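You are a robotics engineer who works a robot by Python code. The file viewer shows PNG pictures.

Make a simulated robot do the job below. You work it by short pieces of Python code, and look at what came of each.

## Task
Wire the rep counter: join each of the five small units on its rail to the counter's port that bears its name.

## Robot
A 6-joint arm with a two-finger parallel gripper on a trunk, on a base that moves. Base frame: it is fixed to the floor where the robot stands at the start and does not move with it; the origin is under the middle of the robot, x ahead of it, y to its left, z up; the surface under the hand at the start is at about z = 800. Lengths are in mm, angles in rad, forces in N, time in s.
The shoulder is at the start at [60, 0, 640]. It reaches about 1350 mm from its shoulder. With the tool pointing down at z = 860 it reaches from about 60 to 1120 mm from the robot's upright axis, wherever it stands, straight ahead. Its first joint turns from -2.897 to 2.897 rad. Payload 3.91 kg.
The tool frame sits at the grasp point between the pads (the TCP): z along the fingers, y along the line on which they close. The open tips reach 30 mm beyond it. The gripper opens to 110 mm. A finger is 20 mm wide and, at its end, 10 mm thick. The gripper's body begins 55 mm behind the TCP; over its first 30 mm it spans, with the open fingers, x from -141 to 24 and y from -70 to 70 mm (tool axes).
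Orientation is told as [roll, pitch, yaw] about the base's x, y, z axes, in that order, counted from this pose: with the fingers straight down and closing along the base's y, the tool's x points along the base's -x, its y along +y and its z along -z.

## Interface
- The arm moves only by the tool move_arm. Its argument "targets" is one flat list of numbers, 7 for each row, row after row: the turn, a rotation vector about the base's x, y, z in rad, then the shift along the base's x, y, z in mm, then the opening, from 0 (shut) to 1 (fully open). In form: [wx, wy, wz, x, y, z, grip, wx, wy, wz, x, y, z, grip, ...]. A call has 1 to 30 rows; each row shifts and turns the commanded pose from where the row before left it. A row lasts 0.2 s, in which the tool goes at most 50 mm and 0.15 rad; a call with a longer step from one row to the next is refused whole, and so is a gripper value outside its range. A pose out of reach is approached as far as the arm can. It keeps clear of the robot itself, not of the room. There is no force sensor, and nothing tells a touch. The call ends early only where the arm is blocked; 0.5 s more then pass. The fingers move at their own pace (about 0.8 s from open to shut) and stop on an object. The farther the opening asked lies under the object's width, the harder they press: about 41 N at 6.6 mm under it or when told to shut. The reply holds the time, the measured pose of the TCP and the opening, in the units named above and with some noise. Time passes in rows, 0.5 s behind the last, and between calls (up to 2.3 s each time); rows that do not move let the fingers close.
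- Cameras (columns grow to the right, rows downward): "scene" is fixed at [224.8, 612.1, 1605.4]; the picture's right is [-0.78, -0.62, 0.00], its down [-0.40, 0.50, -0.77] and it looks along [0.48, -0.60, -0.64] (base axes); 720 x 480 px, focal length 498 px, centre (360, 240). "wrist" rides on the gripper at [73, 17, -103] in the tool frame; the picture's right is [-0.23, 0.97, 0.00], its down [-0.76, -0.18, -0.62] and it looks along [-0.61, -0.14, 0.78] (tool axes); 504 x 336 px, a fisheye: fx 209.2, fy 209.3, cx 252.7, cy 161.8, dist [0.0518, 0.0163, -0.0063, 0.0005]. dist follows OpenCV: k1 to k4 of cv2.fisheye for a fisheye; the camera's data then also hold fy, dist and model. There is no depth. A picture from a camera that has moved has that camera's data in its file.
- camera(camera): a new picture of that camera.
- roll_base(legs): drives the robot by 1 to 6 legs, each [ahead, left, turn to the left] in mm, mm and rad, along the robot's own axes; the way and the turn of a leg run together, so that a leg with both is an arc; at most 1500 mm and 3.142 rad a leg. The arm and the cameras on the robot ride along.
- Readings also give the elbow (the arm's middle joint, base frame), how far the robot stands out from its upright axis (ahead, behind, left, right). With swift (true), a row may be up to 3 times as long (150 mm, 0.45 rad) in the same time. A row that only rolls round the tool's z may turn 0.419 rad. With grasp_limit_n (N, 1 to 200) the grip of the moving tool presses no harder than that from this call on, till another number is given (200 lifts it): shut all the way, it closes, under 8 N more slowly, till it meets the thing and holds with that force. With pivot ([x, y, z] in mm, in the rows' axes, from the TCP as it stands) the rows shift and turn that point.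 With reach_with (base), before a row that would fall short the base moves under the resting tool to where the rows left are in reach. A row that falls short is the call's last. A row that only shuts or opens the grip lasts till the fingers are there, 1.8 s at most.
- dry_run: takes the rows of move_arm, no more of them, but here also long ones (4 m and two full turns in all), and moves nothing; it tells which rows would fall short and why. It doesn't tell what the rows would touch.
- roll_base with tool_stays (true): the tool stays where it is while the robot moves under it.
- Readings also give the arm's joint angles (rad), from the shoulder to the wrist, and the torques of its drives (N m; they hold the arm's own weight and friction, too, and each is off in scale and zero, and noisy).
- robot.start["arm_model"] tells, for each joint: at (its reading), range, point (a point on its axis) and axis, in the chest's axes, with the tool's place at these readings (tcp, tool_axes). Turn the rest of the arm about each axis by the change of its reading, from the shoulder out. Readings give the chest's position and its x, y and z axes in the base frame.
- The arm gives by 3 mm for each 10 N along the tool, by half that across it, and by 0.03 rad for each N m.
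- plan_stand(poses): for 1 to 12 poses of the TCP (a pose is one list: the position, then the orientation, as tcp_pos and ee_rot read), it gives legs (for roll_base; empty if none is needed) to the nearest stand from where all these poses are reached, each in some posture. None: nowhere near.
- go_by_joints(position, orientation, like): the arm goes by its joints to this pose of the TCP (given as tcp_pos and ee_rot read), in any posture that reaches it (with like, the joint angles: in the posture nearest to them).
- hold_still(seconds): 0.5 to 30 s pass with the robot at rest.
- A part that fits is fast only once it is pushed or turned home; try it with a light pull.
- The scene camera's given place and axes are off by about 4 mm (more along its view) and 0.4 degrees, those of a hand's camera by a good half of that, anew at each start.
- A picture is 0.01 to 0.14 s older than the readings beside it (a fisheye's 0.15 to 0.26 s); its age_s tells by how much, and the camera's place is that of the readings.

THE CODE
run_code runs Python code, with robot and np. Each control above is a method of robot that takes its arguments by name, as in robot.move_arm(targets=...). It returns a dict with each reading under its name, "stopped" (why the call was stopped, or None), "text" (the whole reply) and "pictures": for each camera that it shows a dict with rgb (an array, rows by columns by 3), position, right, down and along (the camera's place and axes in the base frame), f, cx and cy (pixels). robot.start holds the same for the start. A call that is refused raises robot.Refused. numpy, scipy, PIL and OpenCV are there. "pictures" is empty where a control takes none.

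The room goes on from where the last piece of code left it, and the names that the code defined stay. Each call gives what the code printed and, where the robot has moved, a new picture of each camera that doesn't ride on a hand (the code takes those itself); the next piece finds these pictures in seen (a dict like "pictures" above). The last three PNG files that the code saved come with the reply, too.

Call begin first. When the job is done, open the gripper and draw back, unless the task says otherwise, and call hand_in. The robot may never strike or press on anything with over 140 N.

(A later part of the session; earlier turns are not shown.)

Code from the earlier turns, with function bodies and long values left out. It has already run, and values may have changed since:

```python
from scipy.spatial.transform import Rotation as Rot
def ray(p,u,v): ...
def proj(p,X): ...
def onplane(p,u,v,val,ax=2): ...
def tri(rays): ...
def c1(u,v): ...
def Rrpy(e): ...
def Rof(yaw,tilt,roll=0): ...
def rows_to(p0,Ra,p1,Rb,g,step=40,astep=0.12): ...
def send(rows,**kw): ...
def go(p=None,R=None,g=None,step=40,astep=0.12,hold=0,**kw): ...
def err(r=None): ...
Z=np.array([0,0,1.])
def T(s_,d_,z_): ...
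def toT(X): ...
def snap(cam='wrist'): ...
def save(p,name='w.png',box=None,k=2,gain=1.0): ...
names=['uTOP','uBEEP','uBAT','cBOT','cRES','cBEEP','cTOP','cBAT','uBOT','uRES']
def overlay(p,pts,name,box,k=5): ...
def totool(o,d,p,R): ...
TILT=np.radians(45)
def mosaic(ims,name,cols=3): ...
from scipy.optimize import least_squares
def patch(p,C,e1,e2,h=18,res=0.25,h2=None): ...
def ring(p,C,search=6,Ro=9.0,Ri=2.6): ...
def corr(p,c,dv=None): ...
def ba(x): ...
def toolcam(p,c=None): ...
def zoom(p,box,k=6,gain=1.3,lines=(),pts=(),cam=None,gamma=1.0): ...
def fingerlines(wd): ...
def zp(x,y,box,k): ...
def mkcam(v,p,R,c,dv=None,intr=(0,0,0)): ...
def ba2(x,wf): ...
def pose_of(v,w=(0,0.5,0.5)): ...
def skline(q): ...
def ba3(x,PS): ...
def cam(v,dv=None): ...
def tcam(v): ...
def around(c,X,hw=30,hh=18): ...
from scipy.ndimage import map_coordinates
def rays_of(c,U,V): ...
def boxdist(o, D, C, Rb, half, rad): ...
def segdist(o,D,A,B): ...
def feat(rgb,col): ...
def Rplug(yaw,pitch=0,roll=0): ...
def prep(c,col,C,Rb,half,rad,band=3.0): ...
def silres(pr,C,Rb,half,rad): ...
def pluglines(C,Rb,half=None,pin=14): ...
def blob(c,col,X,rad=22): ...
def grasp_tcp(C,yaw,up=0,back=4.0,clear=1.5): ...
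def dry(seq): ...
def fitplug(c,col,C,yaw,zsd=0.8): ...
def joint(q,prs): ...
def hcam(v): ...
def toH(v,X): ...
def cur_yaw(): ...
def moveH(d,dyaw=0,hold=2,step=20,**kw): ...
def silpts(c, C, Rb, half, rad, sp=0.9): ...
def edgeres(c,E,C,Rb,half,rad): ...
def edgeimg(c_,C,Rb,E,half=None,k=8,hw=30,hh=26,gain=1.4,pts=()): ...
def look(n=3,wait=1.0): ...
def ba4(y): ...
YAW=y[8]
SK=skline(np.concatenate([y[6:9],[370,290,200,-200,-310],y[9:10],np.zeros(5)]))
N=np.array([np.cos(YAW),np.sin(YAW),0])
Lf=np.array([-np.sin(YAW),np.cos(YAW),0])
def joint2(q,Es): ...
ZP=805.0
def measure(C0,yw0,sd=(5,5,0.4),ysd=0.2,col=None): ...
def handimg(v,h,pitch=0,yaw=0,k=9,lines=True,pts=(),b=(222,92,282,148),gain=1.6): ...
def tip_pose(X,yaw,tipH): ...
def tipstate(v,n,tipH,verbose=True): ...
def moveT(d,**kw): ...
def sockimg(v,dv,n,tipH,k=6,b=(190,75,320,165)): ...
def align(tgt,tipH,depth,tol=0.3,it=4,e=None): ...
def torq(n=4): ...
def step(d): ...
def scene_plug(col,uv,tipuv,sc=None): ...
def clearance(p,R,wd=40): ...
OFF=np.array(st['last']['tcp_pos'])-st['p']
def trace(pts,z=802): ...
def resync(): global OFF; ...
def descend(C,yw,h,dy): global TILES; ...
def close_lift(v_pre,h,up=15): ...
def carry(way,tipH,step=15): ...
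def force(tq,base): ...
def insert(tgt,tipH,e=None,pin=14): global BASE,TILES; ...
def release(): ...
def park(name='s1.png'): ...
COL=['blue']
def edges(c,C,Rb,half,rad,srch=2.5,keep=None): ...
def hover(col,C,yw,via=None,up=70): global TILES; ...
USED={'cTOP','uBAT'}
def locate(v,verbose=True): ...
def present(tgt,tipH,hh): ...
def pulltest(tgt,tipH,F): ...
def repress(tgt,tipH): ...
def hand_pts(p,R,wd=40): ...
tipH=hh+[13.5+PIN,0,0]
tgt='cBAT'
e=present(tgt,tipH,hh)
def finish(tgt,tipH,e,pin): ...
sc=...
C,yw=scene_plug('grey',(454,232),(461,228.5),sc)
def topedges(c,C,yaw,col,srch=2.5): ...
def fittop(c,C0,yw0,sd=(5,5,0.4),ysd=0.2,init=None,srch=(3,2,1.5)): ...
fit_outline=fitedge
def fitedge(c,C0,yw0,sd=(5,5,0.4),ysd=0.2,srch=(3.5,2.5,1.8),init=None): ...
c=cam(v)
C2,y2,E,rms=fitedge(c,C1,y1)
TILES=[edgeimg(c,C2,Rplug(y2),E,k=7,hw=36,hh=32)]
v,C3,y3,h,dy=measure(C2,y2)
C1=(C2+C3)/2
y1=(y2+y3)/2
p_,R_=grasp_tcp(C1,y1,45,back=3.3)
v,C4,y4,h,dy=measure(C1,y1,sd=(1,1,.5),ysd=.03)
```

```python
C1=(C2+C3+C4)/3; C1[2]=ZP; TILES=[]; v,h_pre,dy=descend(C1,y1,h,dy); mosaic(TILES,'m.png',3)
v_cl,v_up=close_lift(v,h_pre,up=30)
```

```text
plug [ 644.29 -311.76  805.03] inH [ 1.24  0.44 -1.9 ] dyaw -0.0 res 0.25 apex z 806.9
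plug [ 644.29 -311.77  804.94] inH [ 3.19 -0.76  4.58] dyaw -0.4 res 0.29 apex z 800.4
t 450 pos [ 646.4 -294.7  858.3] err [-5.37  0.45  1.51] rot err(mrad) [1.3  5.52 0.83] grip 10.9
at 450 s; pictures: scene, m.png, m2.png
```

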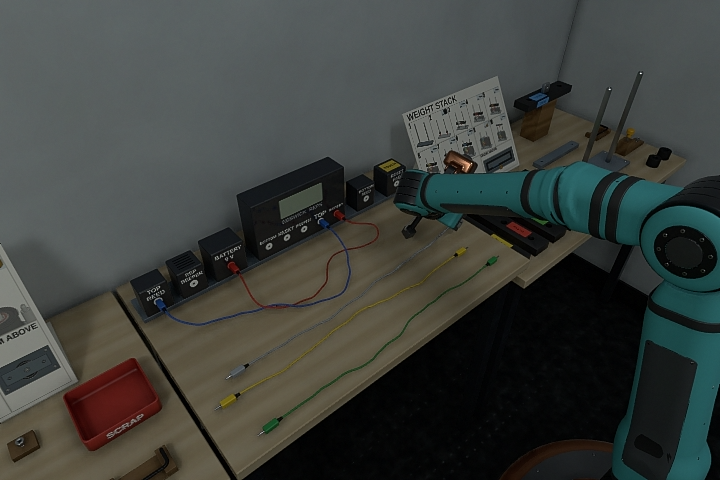

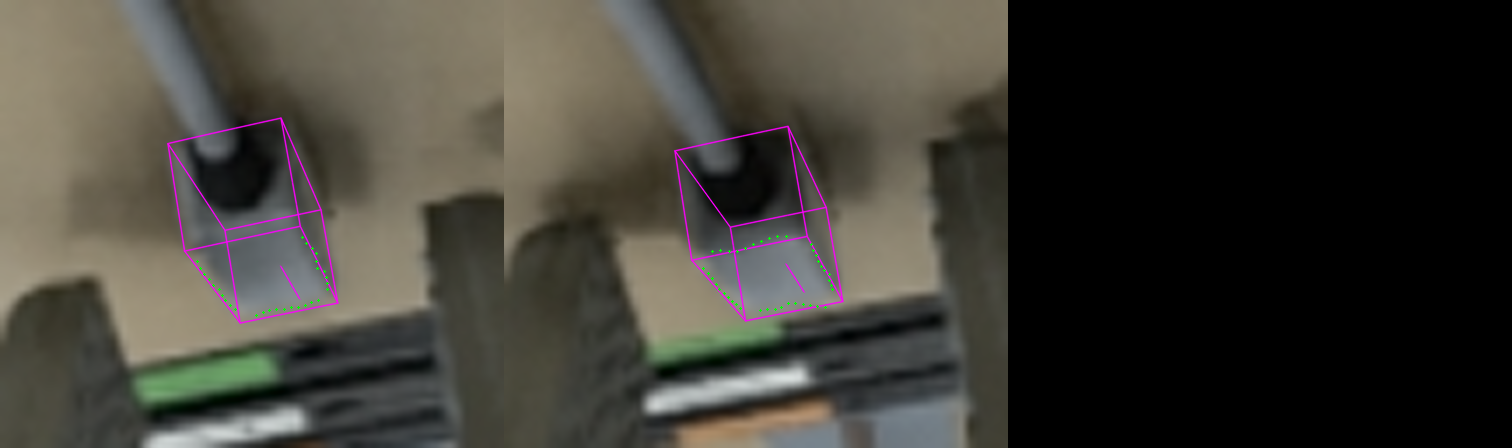

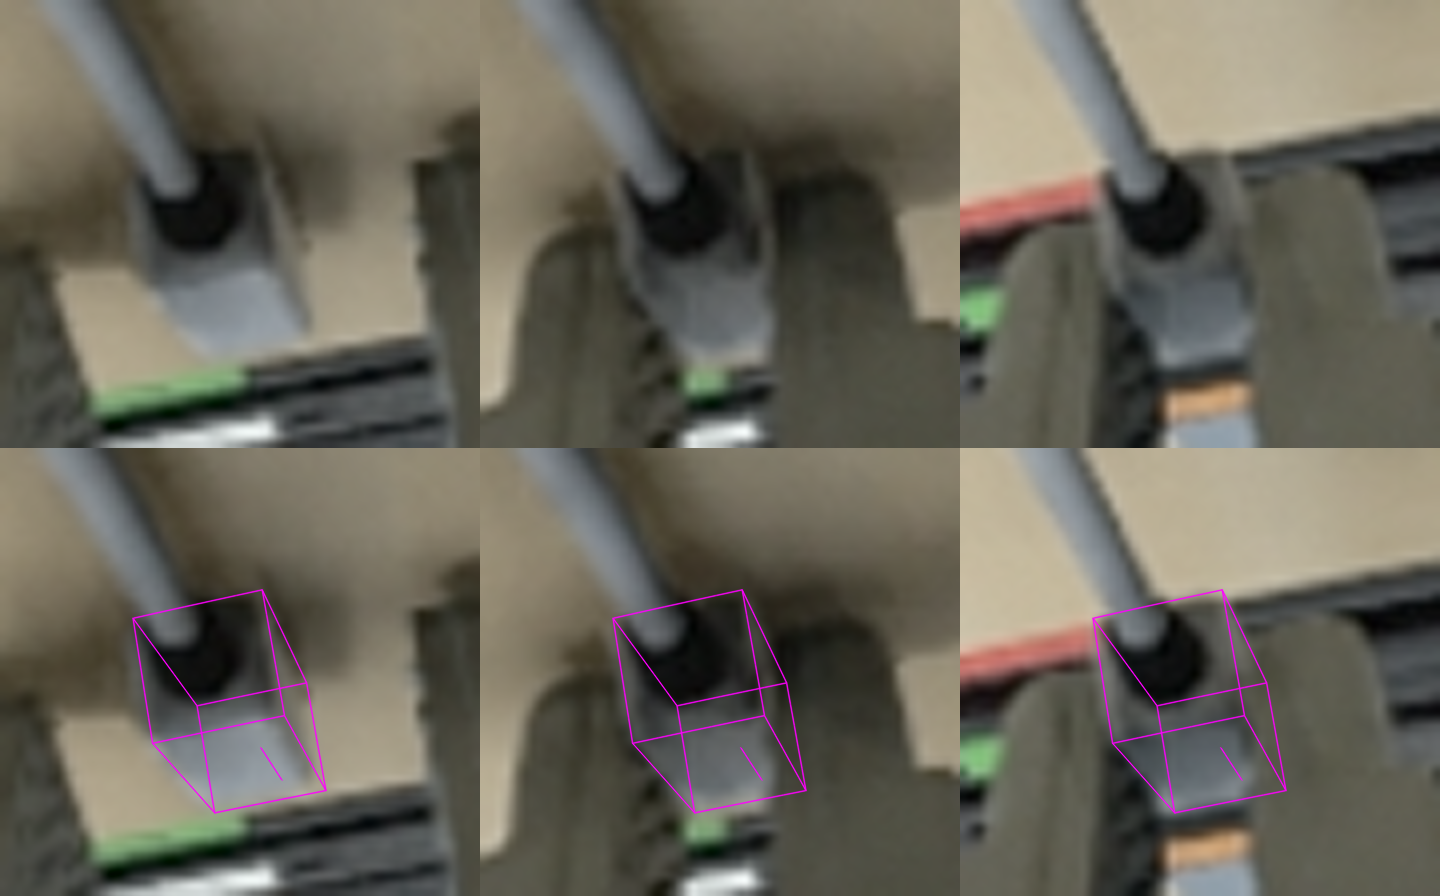

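```python
PIN=14.0; hh=np.array([3.3,-0.05,4.25]); tipH=hh+[13.5+PIN,0,0]; tgt='uRES'
carry([(-325,205,865,-65),(-322,160,870,-35),(-314,105,862,-10),(-310,68,848,0)],tipH)
e=present(tgt,tipH,hh)
```

```text
t 458 pos [ 791.7 -340.5  866.1] err [-5.01  0.77 -0.33] rot err(mrad) [-1.1   1.65 -2.01] grip 10.8
  rings ['uBOT'] dv [ 0.05  0.16  0.58  0.49 -0.42  0.09] res 0.006451577027377198
  tip (in,left,up) [-20.    -0.35  -0.99] axis yaw,pitch mrad -1 -1 grip 10.8
at 458 s; pictures: scene, w.png, m.png
```

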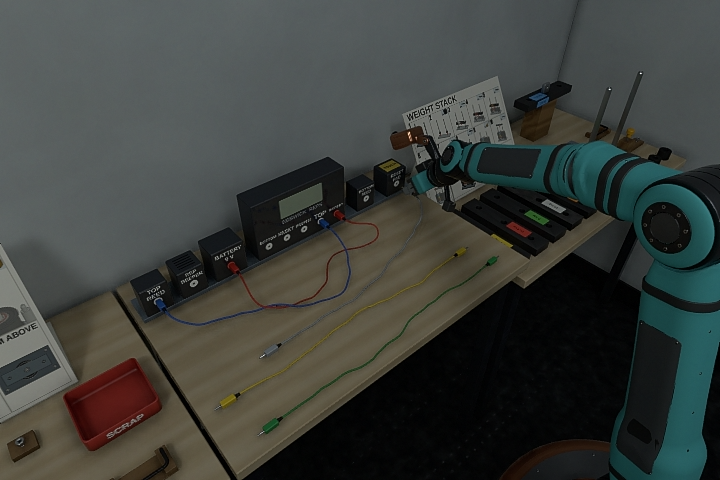

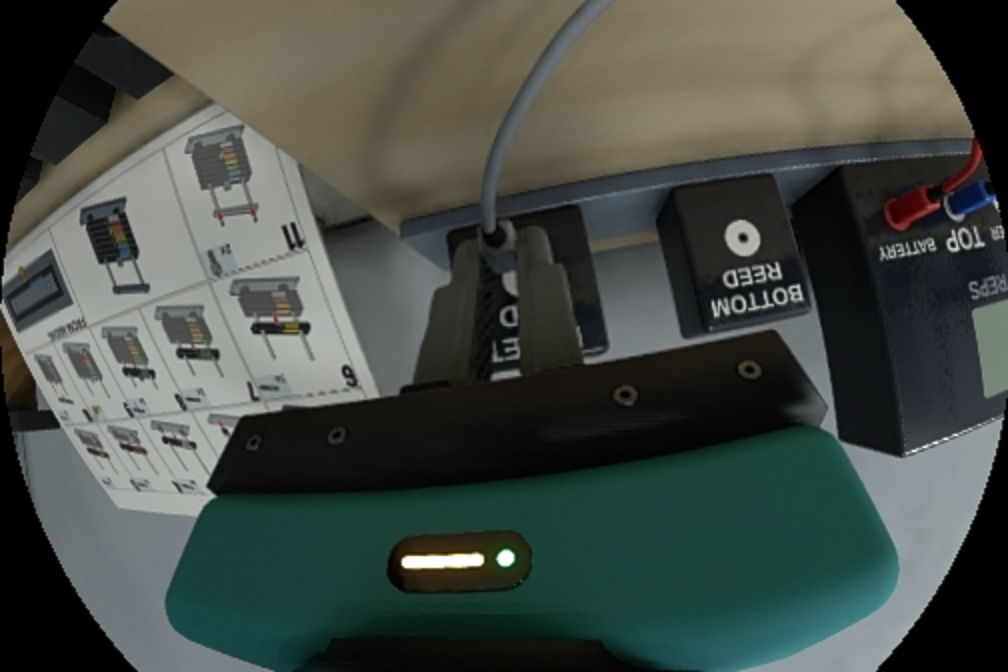

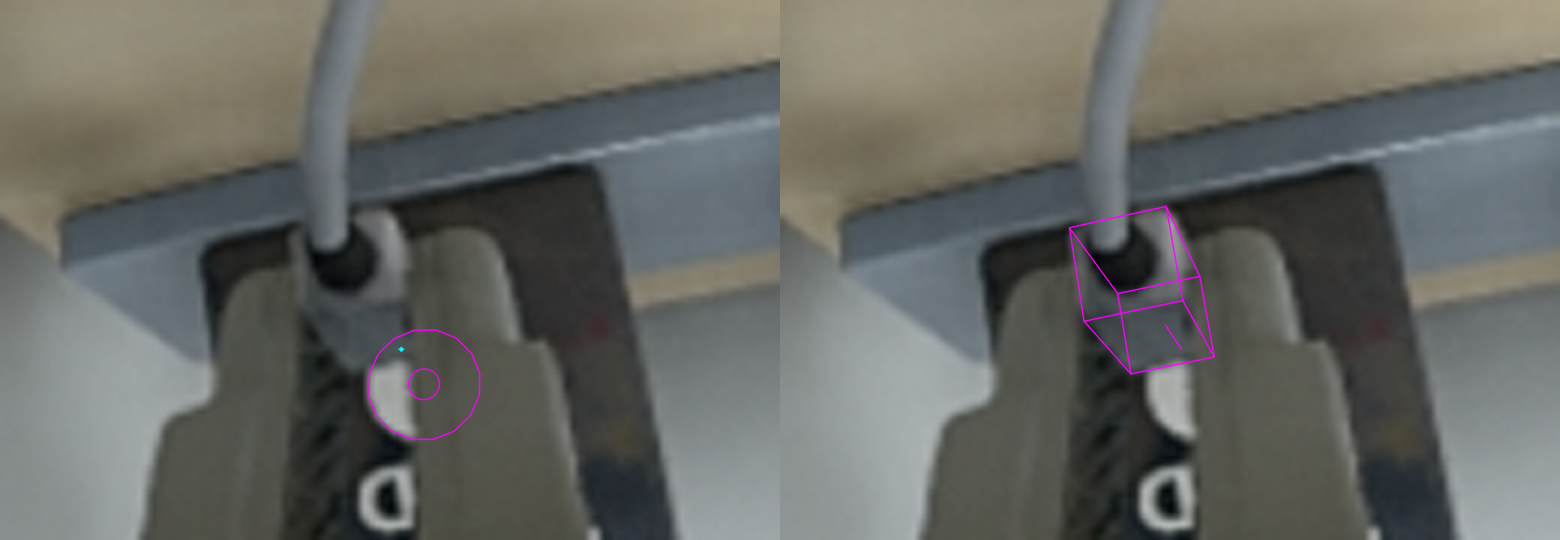

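```python
TG=[None]
def arc(c,n):
    # visible part of the target ring's rim, in the gap between the fingers
    from scipy.ndimage import spline_filter
    G=spline_filter(c['rgb'][...,1].astype(np.float32)); out=[]; ts=np.arange(-2.5,2.51,0.1)
    for t in np.radians(np.arange(70,200,8)):
        d=Lf*np.cos(t)+Z*np.sin(t); X=SK[n]+9.1*d; u=proj(c,X)
        if not(248<u[0]<256.0 and u[1]>138.5): continue
        m=proj(c,X+d*.5)-u; m/=np.linalg.norm(m); P=u+ts[:,None]*m; pr=map_coordinates(G,[P[:,1],P[:,0]],order=3,prefilter=False); g=pr[:-10]-pr[10:]; k=g.argmax()
        if 0<k<len(g)-1 and g[k]>12: out.append((X,u+ts[5:-5][k]*m,m))
    return out
def locate(v,verbose=True):
    c=cam(v); ob=[]
    for n in names:
        if n in USED: continue
        u=proj(c,SK[n]); dd=SK[n]-c['position']
        if 25<u[0]<480 and 10<u[1]<195 and dd@N/np.linalg.norm(dd)>0.45:
            q_=ring(c,SK[n],search=3)
            if q_['cc']>0.88 and q_['rms']<0.07 and abs(q_['Ro']-9.1)<0.5: ob.append((n,q_['uv']))
    A=arc(c,TG[0]) if TG[0] and len(ob)<3 else []
    def f(dv):
        c_=cam(v,dv)
        return np.concatenate([(proj(c_,SK[n])-uv)/0.08 for n,uv in ob]+[[(proj(c_,X)-uv)@m/0.35 for X,uv,m in A]]+[dv[:3]/0.6,dv[3:]/2.0])
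    o=least_squares(f,np.zeros(6),loss='soft_l1'); dv=o.x
    if verbose: print('  rings',[n for n,_ in ob],'arc',len(A),'dv',dv,'res',o.fun[2*len(ob):-6]*.35)
    p,R=pose_of(v); return p+dv[:3],Rot.from_rotvec(dv[3:]/1000).as_matrix()@R,dv
TG[0]=tgt; v=look(); e,dv,ang=tipstate(v,tgt,tipH); mosaic([sockimg(v,dv,tgt,tipH)],'m2.png',1)
if finish(tgt,tipH,e,14): sc=park()
TG[0]=None
```

```text
rings ['uBOT'] arc 8 dv [-0.05  0.11  0.67 -0.1  -0.29  0.27] res [ 0.07  0.05  0.03  0.02  0.22  0.01 -0.19 -0.1 ]
  tip (in,left,up) [-20.09  -0.43  -0.89] axis yaw,pitch mrad -1 -1 grip 10.8
  rings ['uBOT'] arc 6 dv [-0.25 -0.28  0.66 -0.6  -0.08  0.19] res [-0.12  0.38  0.2   0.14 -0.01 -0.15]
  tip (in,left,up) [-4.55 -1.15  0.65] axis yaw,pitch mrad -1 -1 grip 10.8
  rings ['uBOT'] arc 6 dv [-0.72 -0.06 -1.17 -0.41  0.49  0.3 ] res [-0.4   0.09 -0.14  0.01  0.14  0.26]
  tip (in,left,up) [-2.97  0.5  -0.03] axis yaw,pitch mrad -2 -1 grip 10.8
  rings ['uBOT'] arc 8 dv [-0.14  0.31  0.43  0.46 -0.23  0.31] res [ 0.1  -0.04 -0.07  0.   -0.03 -0.06  0.01  0.18]
  tip (in,left,up) [-3.33 -0.32 -0.81] axis yaw,pitch mrad -1 -2 grip 10.8
  rings ['uBOT'] arc 6 dv [ 0.08 -0.02 -0.55  0.25  0.14 -0.22] res [-0.12 -0.26  0.2   0.05 -0.11  0.02]
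  tip (in,left,up) [-3.98  0.31  0.57] axis yaw,pitch mrad -2 -1 grip 10.8
  depth/left/up [-0.51  0.65  0.96] F -0.1 grip 10.8
  depth/left/up [1.32 0.57 0.68] F 0.3 grip 10.8
  depth/left/up [ 3.79  0.19 -0.18] F 4.9 grip 10.8
  depth/left/up [ 6.2   0.14 -0.26] F 4.2 grip 10.8
  depth/left/up [ 7.4  -0.04 -0.28] F 3.2 grip 10.8
  depth/left/up [ 8.62 -0.2  -0.1 ] F 7.8 grip 10.8
  depth/left/up [10.   -0.09 -0.16] F 11.7 grip 10.8
  depth/left/up [14.57  0.43 -0.26] F 9.3 grip 10.8
  depth/left/up [14.41  0.13 -0.22] F 15.3 grip 10.8
  depth/left/up [14.37  0.13 -0.26] F 20.4 grip 10.8
  depth/left/up [14.43  0.13 -0.39] F 29.0 grip 10.8
seated True
  unloaded F -0.8
  pulled: depth [14.38  0.   -0.06] F -5.0
at 509 s; pictures: scene, m2.png, m.png, s1.png
```

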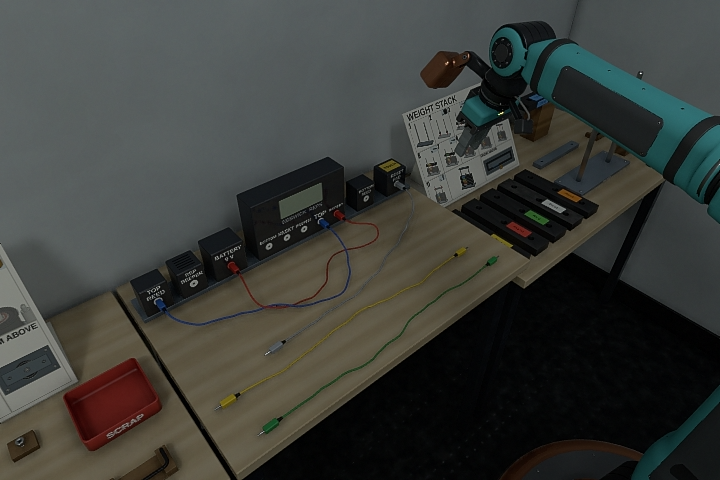

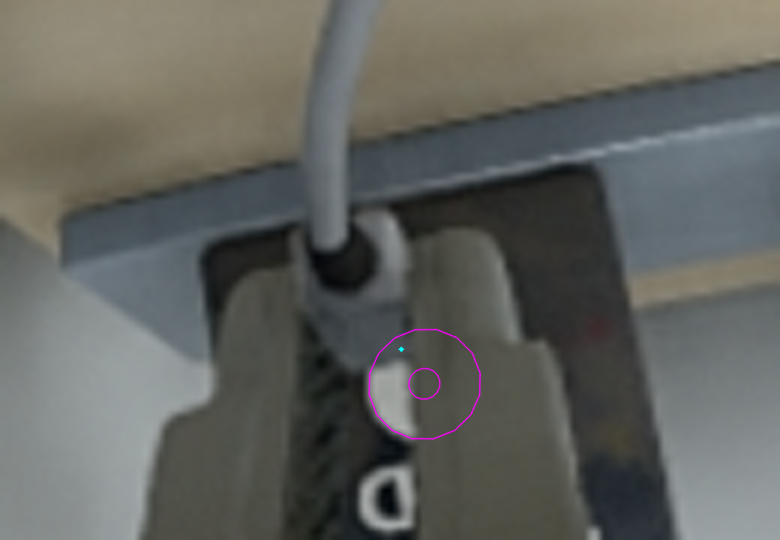

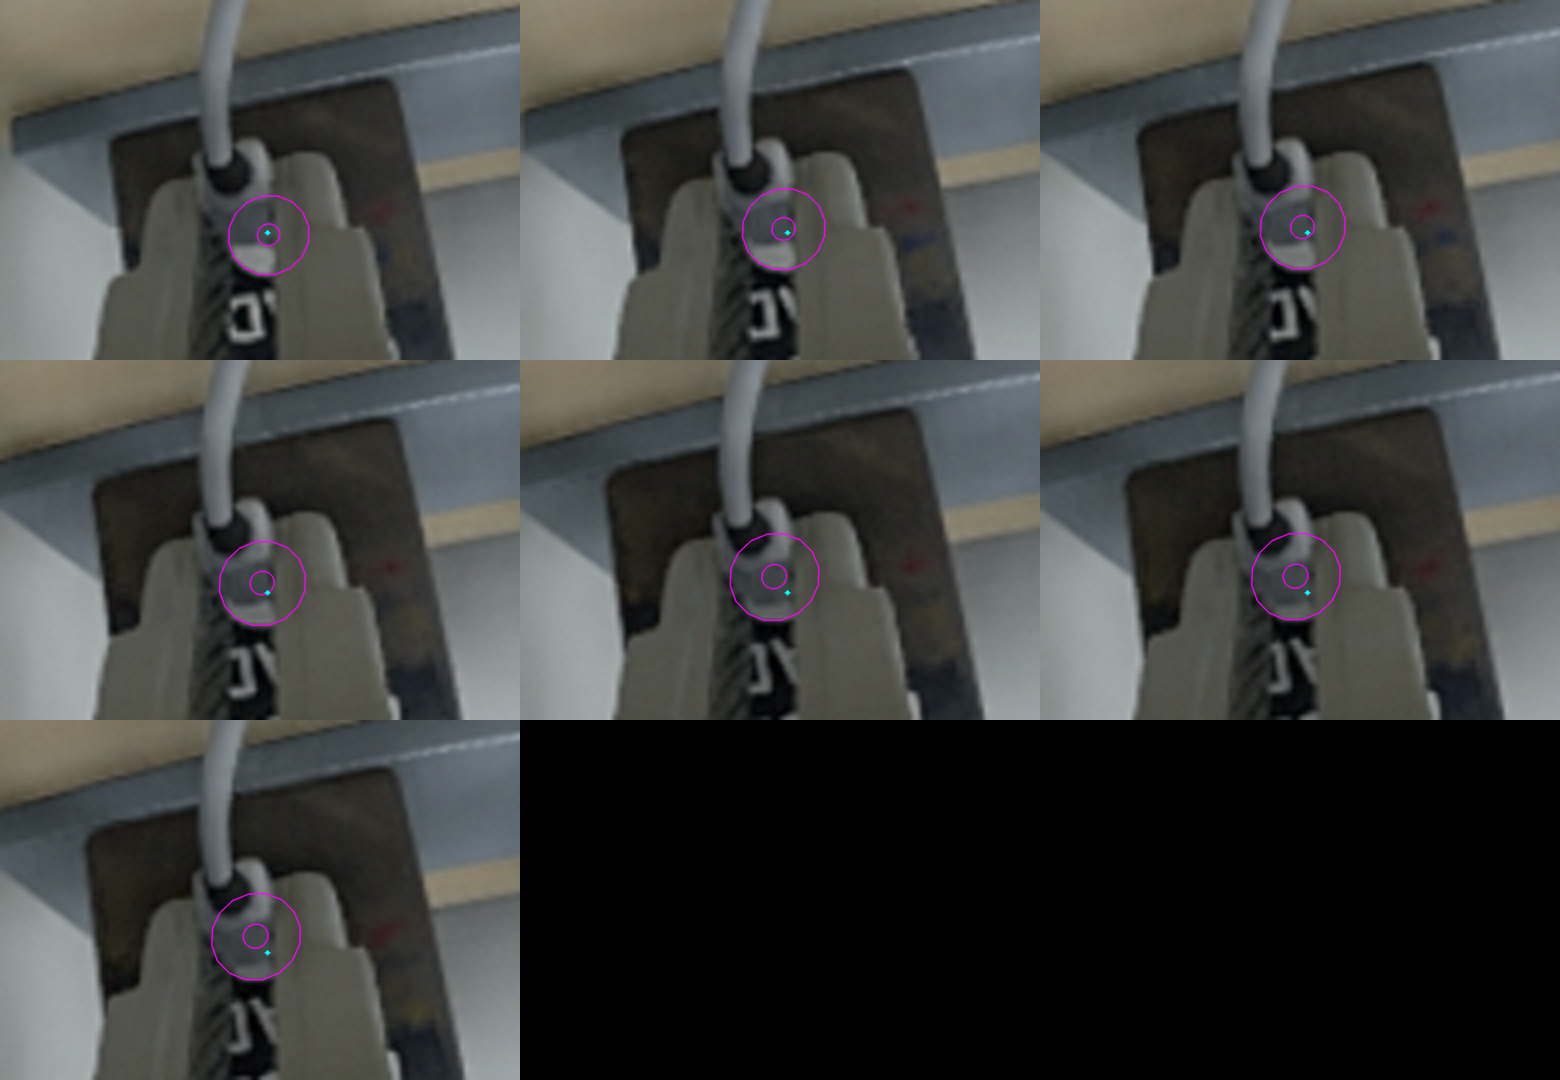

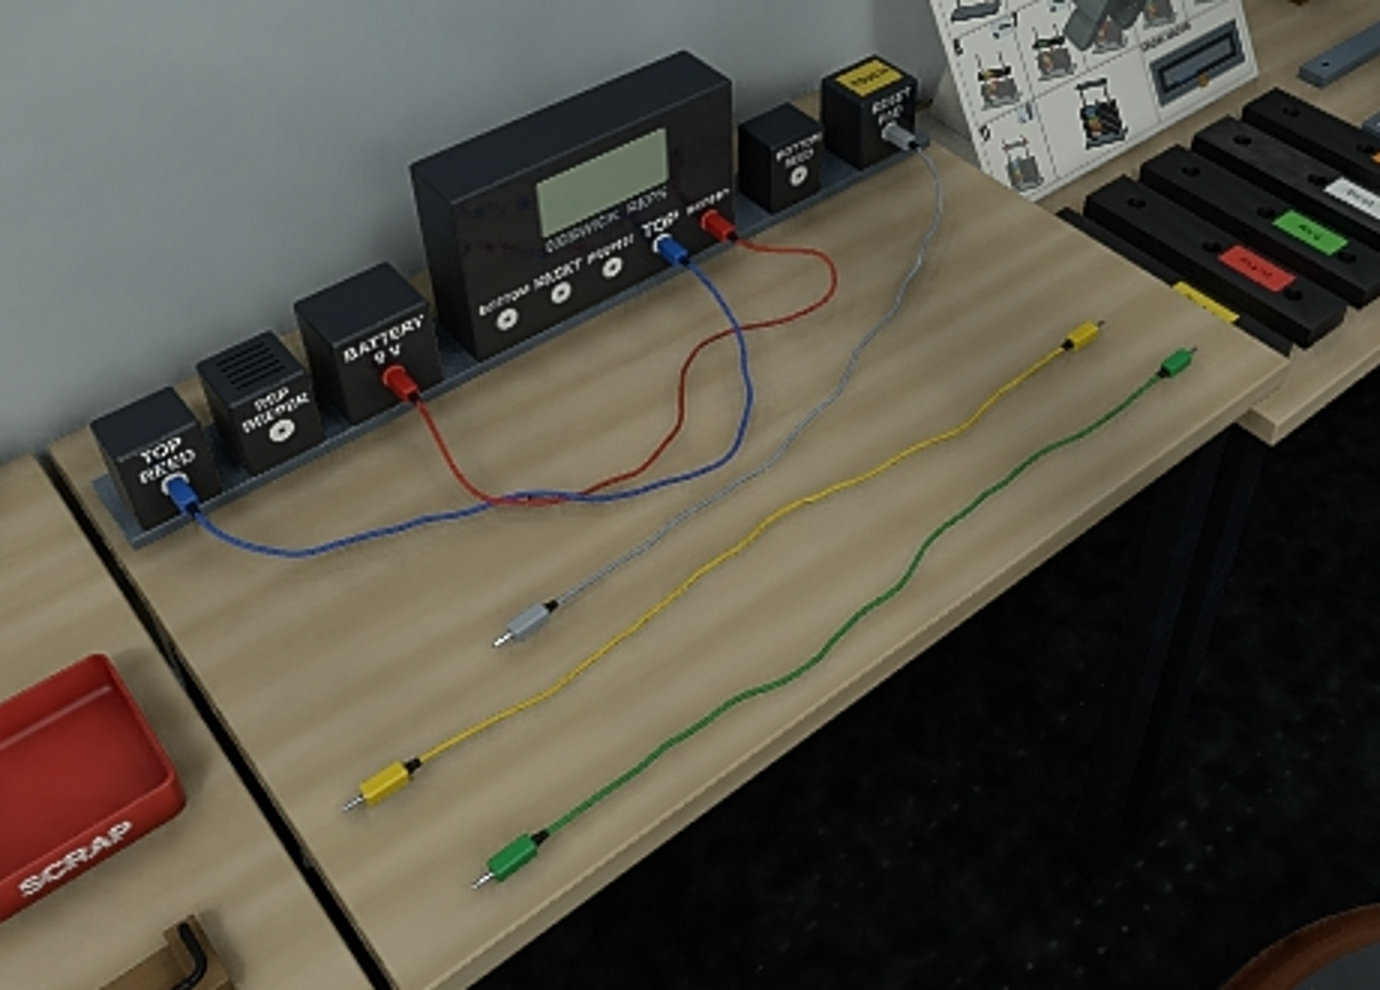

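```python
def align(tgt,tipH,depth,tol=0.3,it=4,e=None):
    v=None
    for i in range(it):
        if e is not None:
            if v is not None and abs(e[0]-depth)<1.3 and np.abs(e[1:]).max()<0.45: break
            g_=1.0 if i==0 else 0.7
            moveT([g_*(depth-e[0]),-g_*e[1],-g_*e[2]],step=8)
        v=look(); e,dv,ang=tipstate(v,tgt,tipH)
    return v,e,dv
C,yw=scene_plug('grey',(275,347),(264.5,355),sc)
go(T(100,270,1020),Rof(YAW+0.5,TILT))
v,C1,y1,h,dy=hover('grey',C,yw)
p_,R_=grasp_tcp(C1,y1-np.radians(40),70,back=3.3); go(p_-OFF,R_,step=20); v,C3,y3,h,dy=measure(C1,y1); print(np.degrees(y3-YAW))
C2=C1.copy(); C1=(C1+C3)/2; y1=(y1+y3)/2
p_,R_=grasp_tcp(C1,y1,45,back=3.3); go(p_-OFF,R_,step=20); v,C4,y4,h,dy=measure(C1,y1,sd=(1,1,.5),ysd=.03); print(np.degrees(y4-YAW))
mosaic(TILES,'m.png',3)
```

```text
grey [739.6  227.26 805.  ] [235.56 230.44 805.  ] yaw 94.07163854983592
every row is in reach
plug [738.93 226.78 805.11] inH [  2.98   1.9  -66.51] dyaw 0.1 res 0.30 apex z 871.6
[234.96 231.   805.11] 94.19749600332264
plug [738.53 226.12 805.25] inH [  1.44  -0.25 -64.62] dyaw 40.4 res 0.58 apex z 869.9
94.55819736930405
plug [738.29 225.86 805.06] inH [  3.01   0.56 -39.76] dyaw 0.0 res 0.30 apex z 844.8
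94.38695867180367
at 523 s; pictures: scene, w.png, m.png
```

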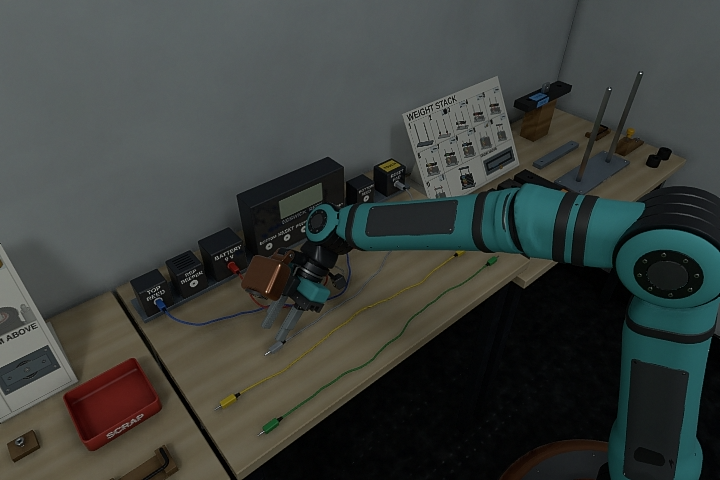

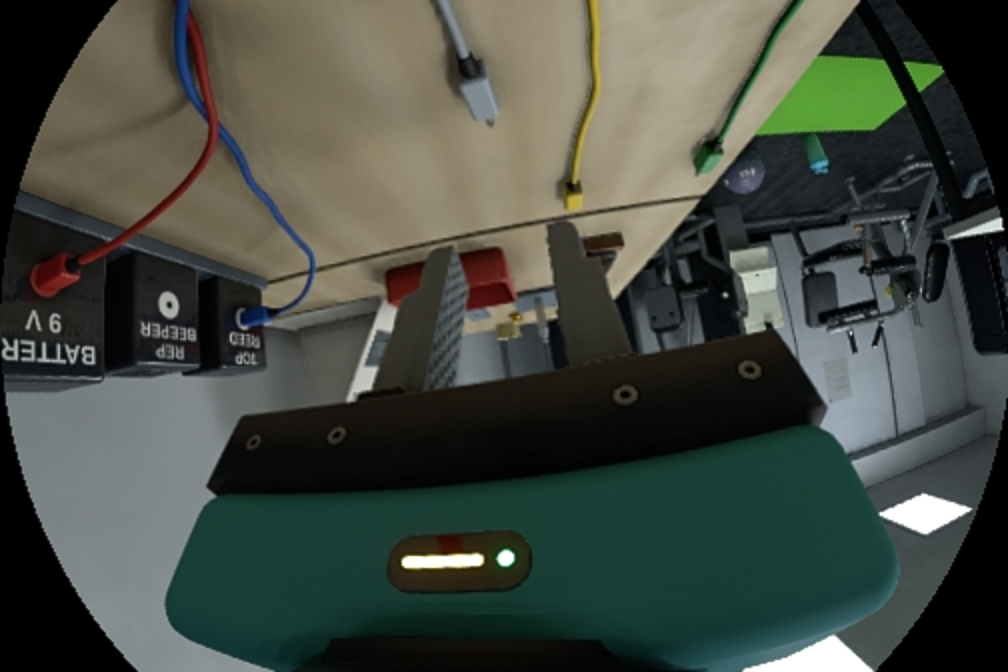

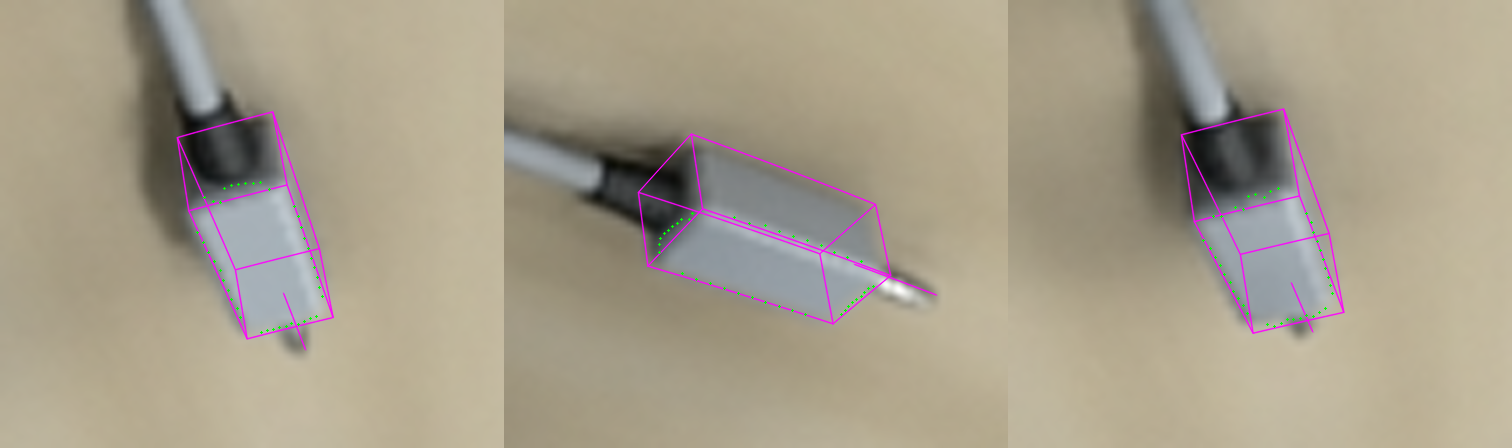

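```python
C1=(C2+C3+C4)/3; C1[2]=ZP; TILES=[]; v,h_pre,dy=descend(C1,y1-np.radians(1),h,dy); mosaic(TILES,'m.png',3)
v_cl,v_up=close_lift(v,h_pre,up=30)
```

```text
plug [738.61 226.62 805.6 ] inH [ 3.95 -1.11 -1.44] dyaw -0.3 res 0.19 apex z 807.0
plug [739.11 226.22 805.23] inH [2.35 0.46 4.27] dyaw -0.7 res 0.10 apex z 801.0
t 532 pos [736.5 210.1 859.2] err [-5.78  1.56  1.56] rot err(mrad) [-2.11  2.41 -0.84] grip 10.5
at 532 s; pictures: scene, m.png, m2.png
```

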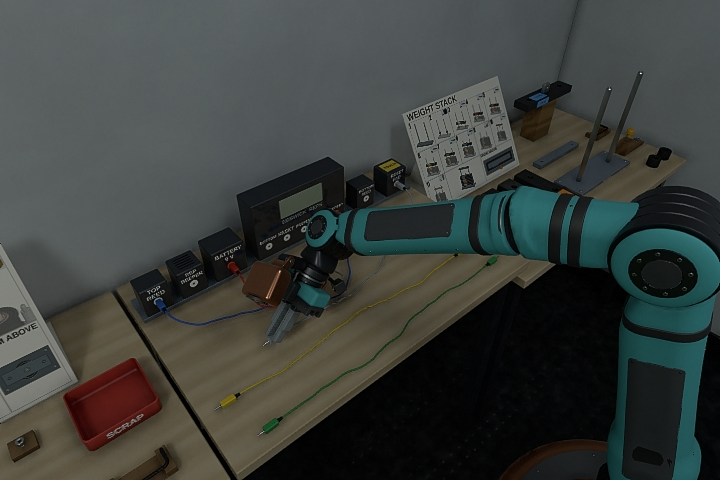

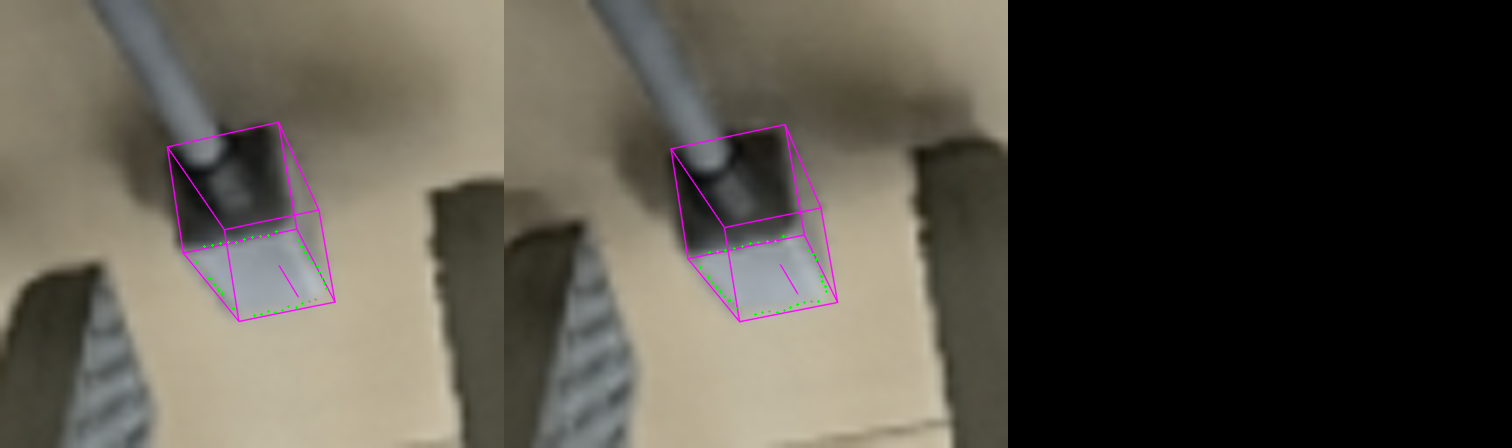

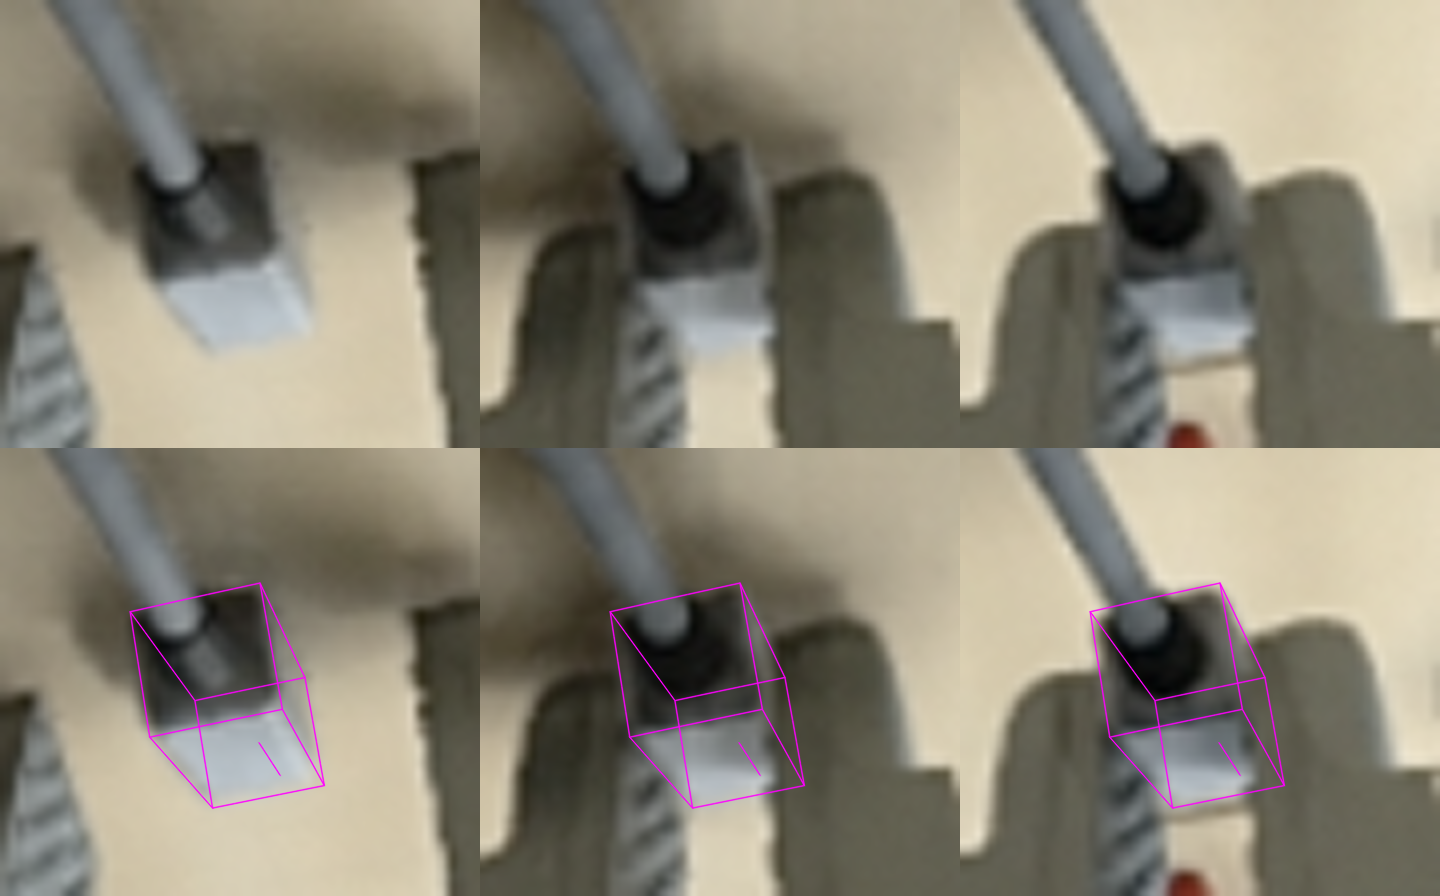

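```python
PIN=14.0; hh=np.array([2.7,-0.05,4.0]); tipH=hh+[13.5+PIN,0,0]; tgt='cRES'
carry([(190,240,860,65),(120,225,880,35),(65,150,880,10),(50,68,850,0)],tipH)
TG[0]=tgt; e=present(tgt,tipH,hh)
```

```text
t 543 pos [865.9  10.7 866. ] err [-4.85  0.01 -0.21] rot err(mrad) [-5.66  0.52  4.74] grip 10.5
  rings ['uBEEP', 'cBOT', 'uBOT'] arc 0 dv [-0.21 -0.02  1.12 -0.24 -0.28  0.19] res []
  tip (in,left,up) [-18.68  -1.53  -1.18] axis yaw,pitch mrad 5 0 grip 10.5
at 543 s; pictures: scene, w.png, m.png
```

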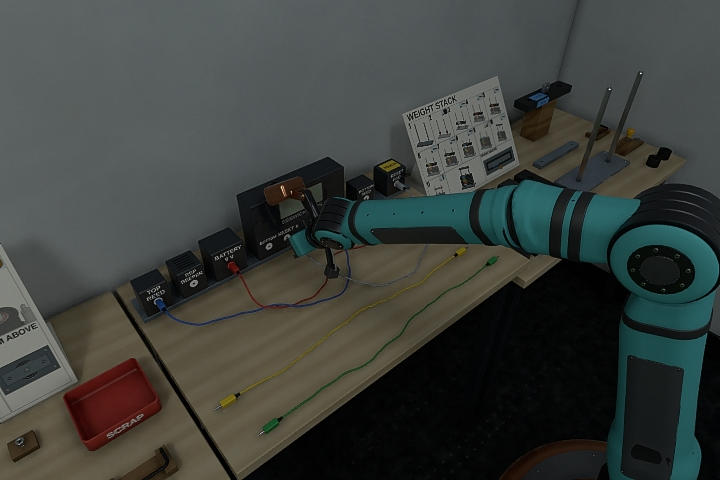

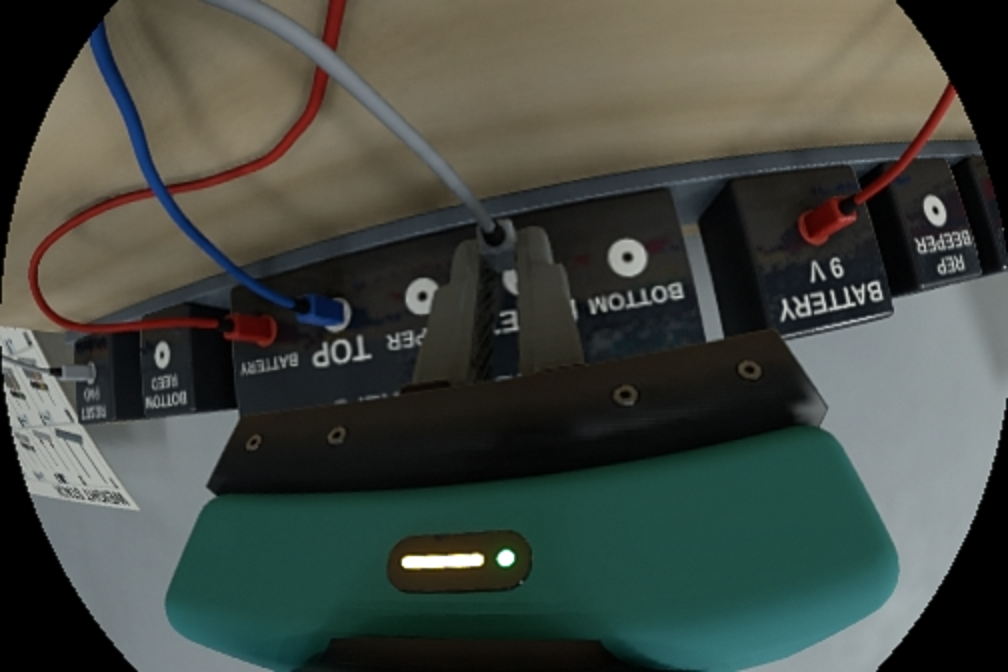

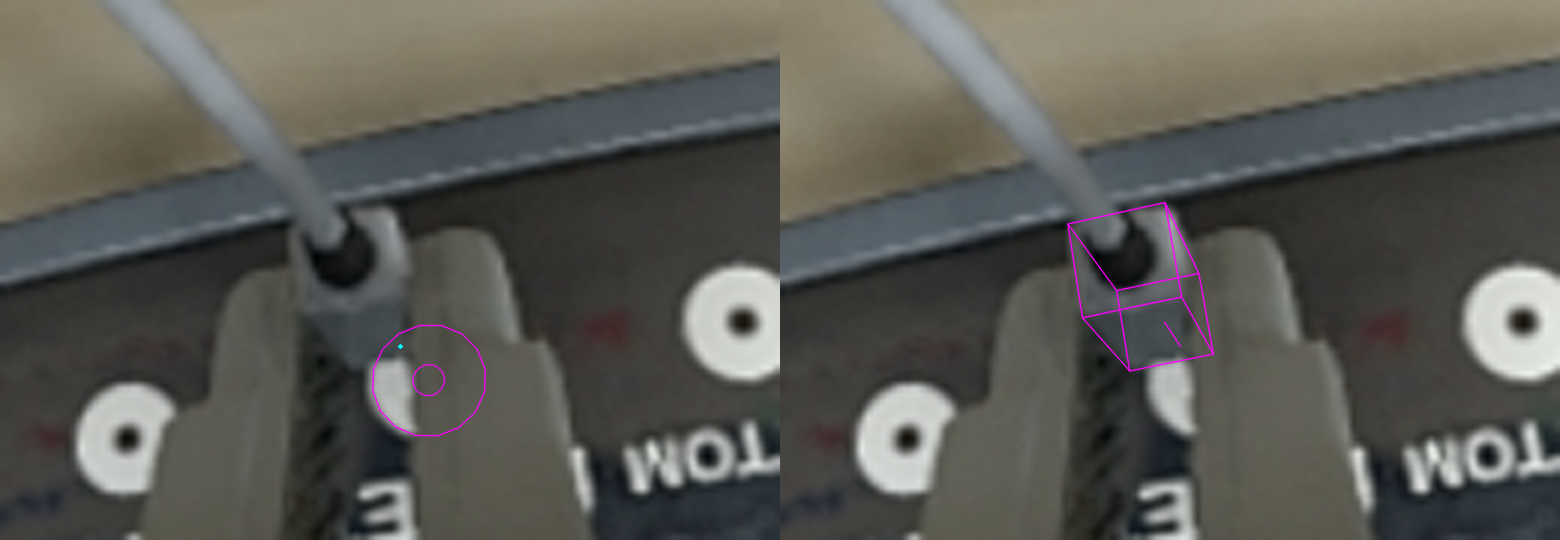

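```python
if finish(tgt,tipH,e,14): sc=park()
```

```text
rings ['uBEEP', 'cBOT', 'cBEEP', 'uBOT'] arc 0 dv [ 0.54 -0.05 -0.56 -0.05  0.12 -0.14] res []
  tip (in,left,up) [-4.52 -0.12  0.57] axis yaw,pitch mrad 5 -1 grip 10.5
  rings ['uBEEP', 'cBOT', 'cBEEP', 'uBOT'] arc 0 dv [ 0.14 -0.49  0.19 -0.11 -0.13 -0.66] res []
  tip (in,left,up) [-3.6   0.18  0.09] axis yaw,pitch mrad 5 0 grip 10.5
  depth/left/up [-1.27  0.02  0.03] F 0.0 grip 10.5
  depth/left/up [ 1.47 -0.14  0.12] F -0.1 grip 10.5
  depth/left/up [ 3.19 -0.05 -0.05] F 1.9 grip 10.5
  depth/left/up [ 6.03 -0.08 -0.1 ] F 4.0 grip 10.5
  depth/left/up [ 8.1  -0.06 -0.11] F 5.7 grip 10.5
  depth/left/up [ 9.38 -0.08 -0.17] F 7.6 grip 10.5
  depth/left/up [11.82 -0.06 -0.18] F 9.3 grip 10.5
  depth/left/up [13.96 -0.06 -0.13] F 9.0 grip 10.5
  depth/left/up [14.31 -0.06 -0.18] F 15.6 grip 10.5
  depth/left/up [14.38 -0.06 -0.21] F 24.1 grip 10.5
  depth/left/up [14.34 -0.06 -0.28] F 35.0 grip 10.5
seated True
  unloaded F -4.7
  pulled: depth [14.33 -0.03 -0.12] F -4.8
at 590 s; pictures: scene, m.png, s1.png
```

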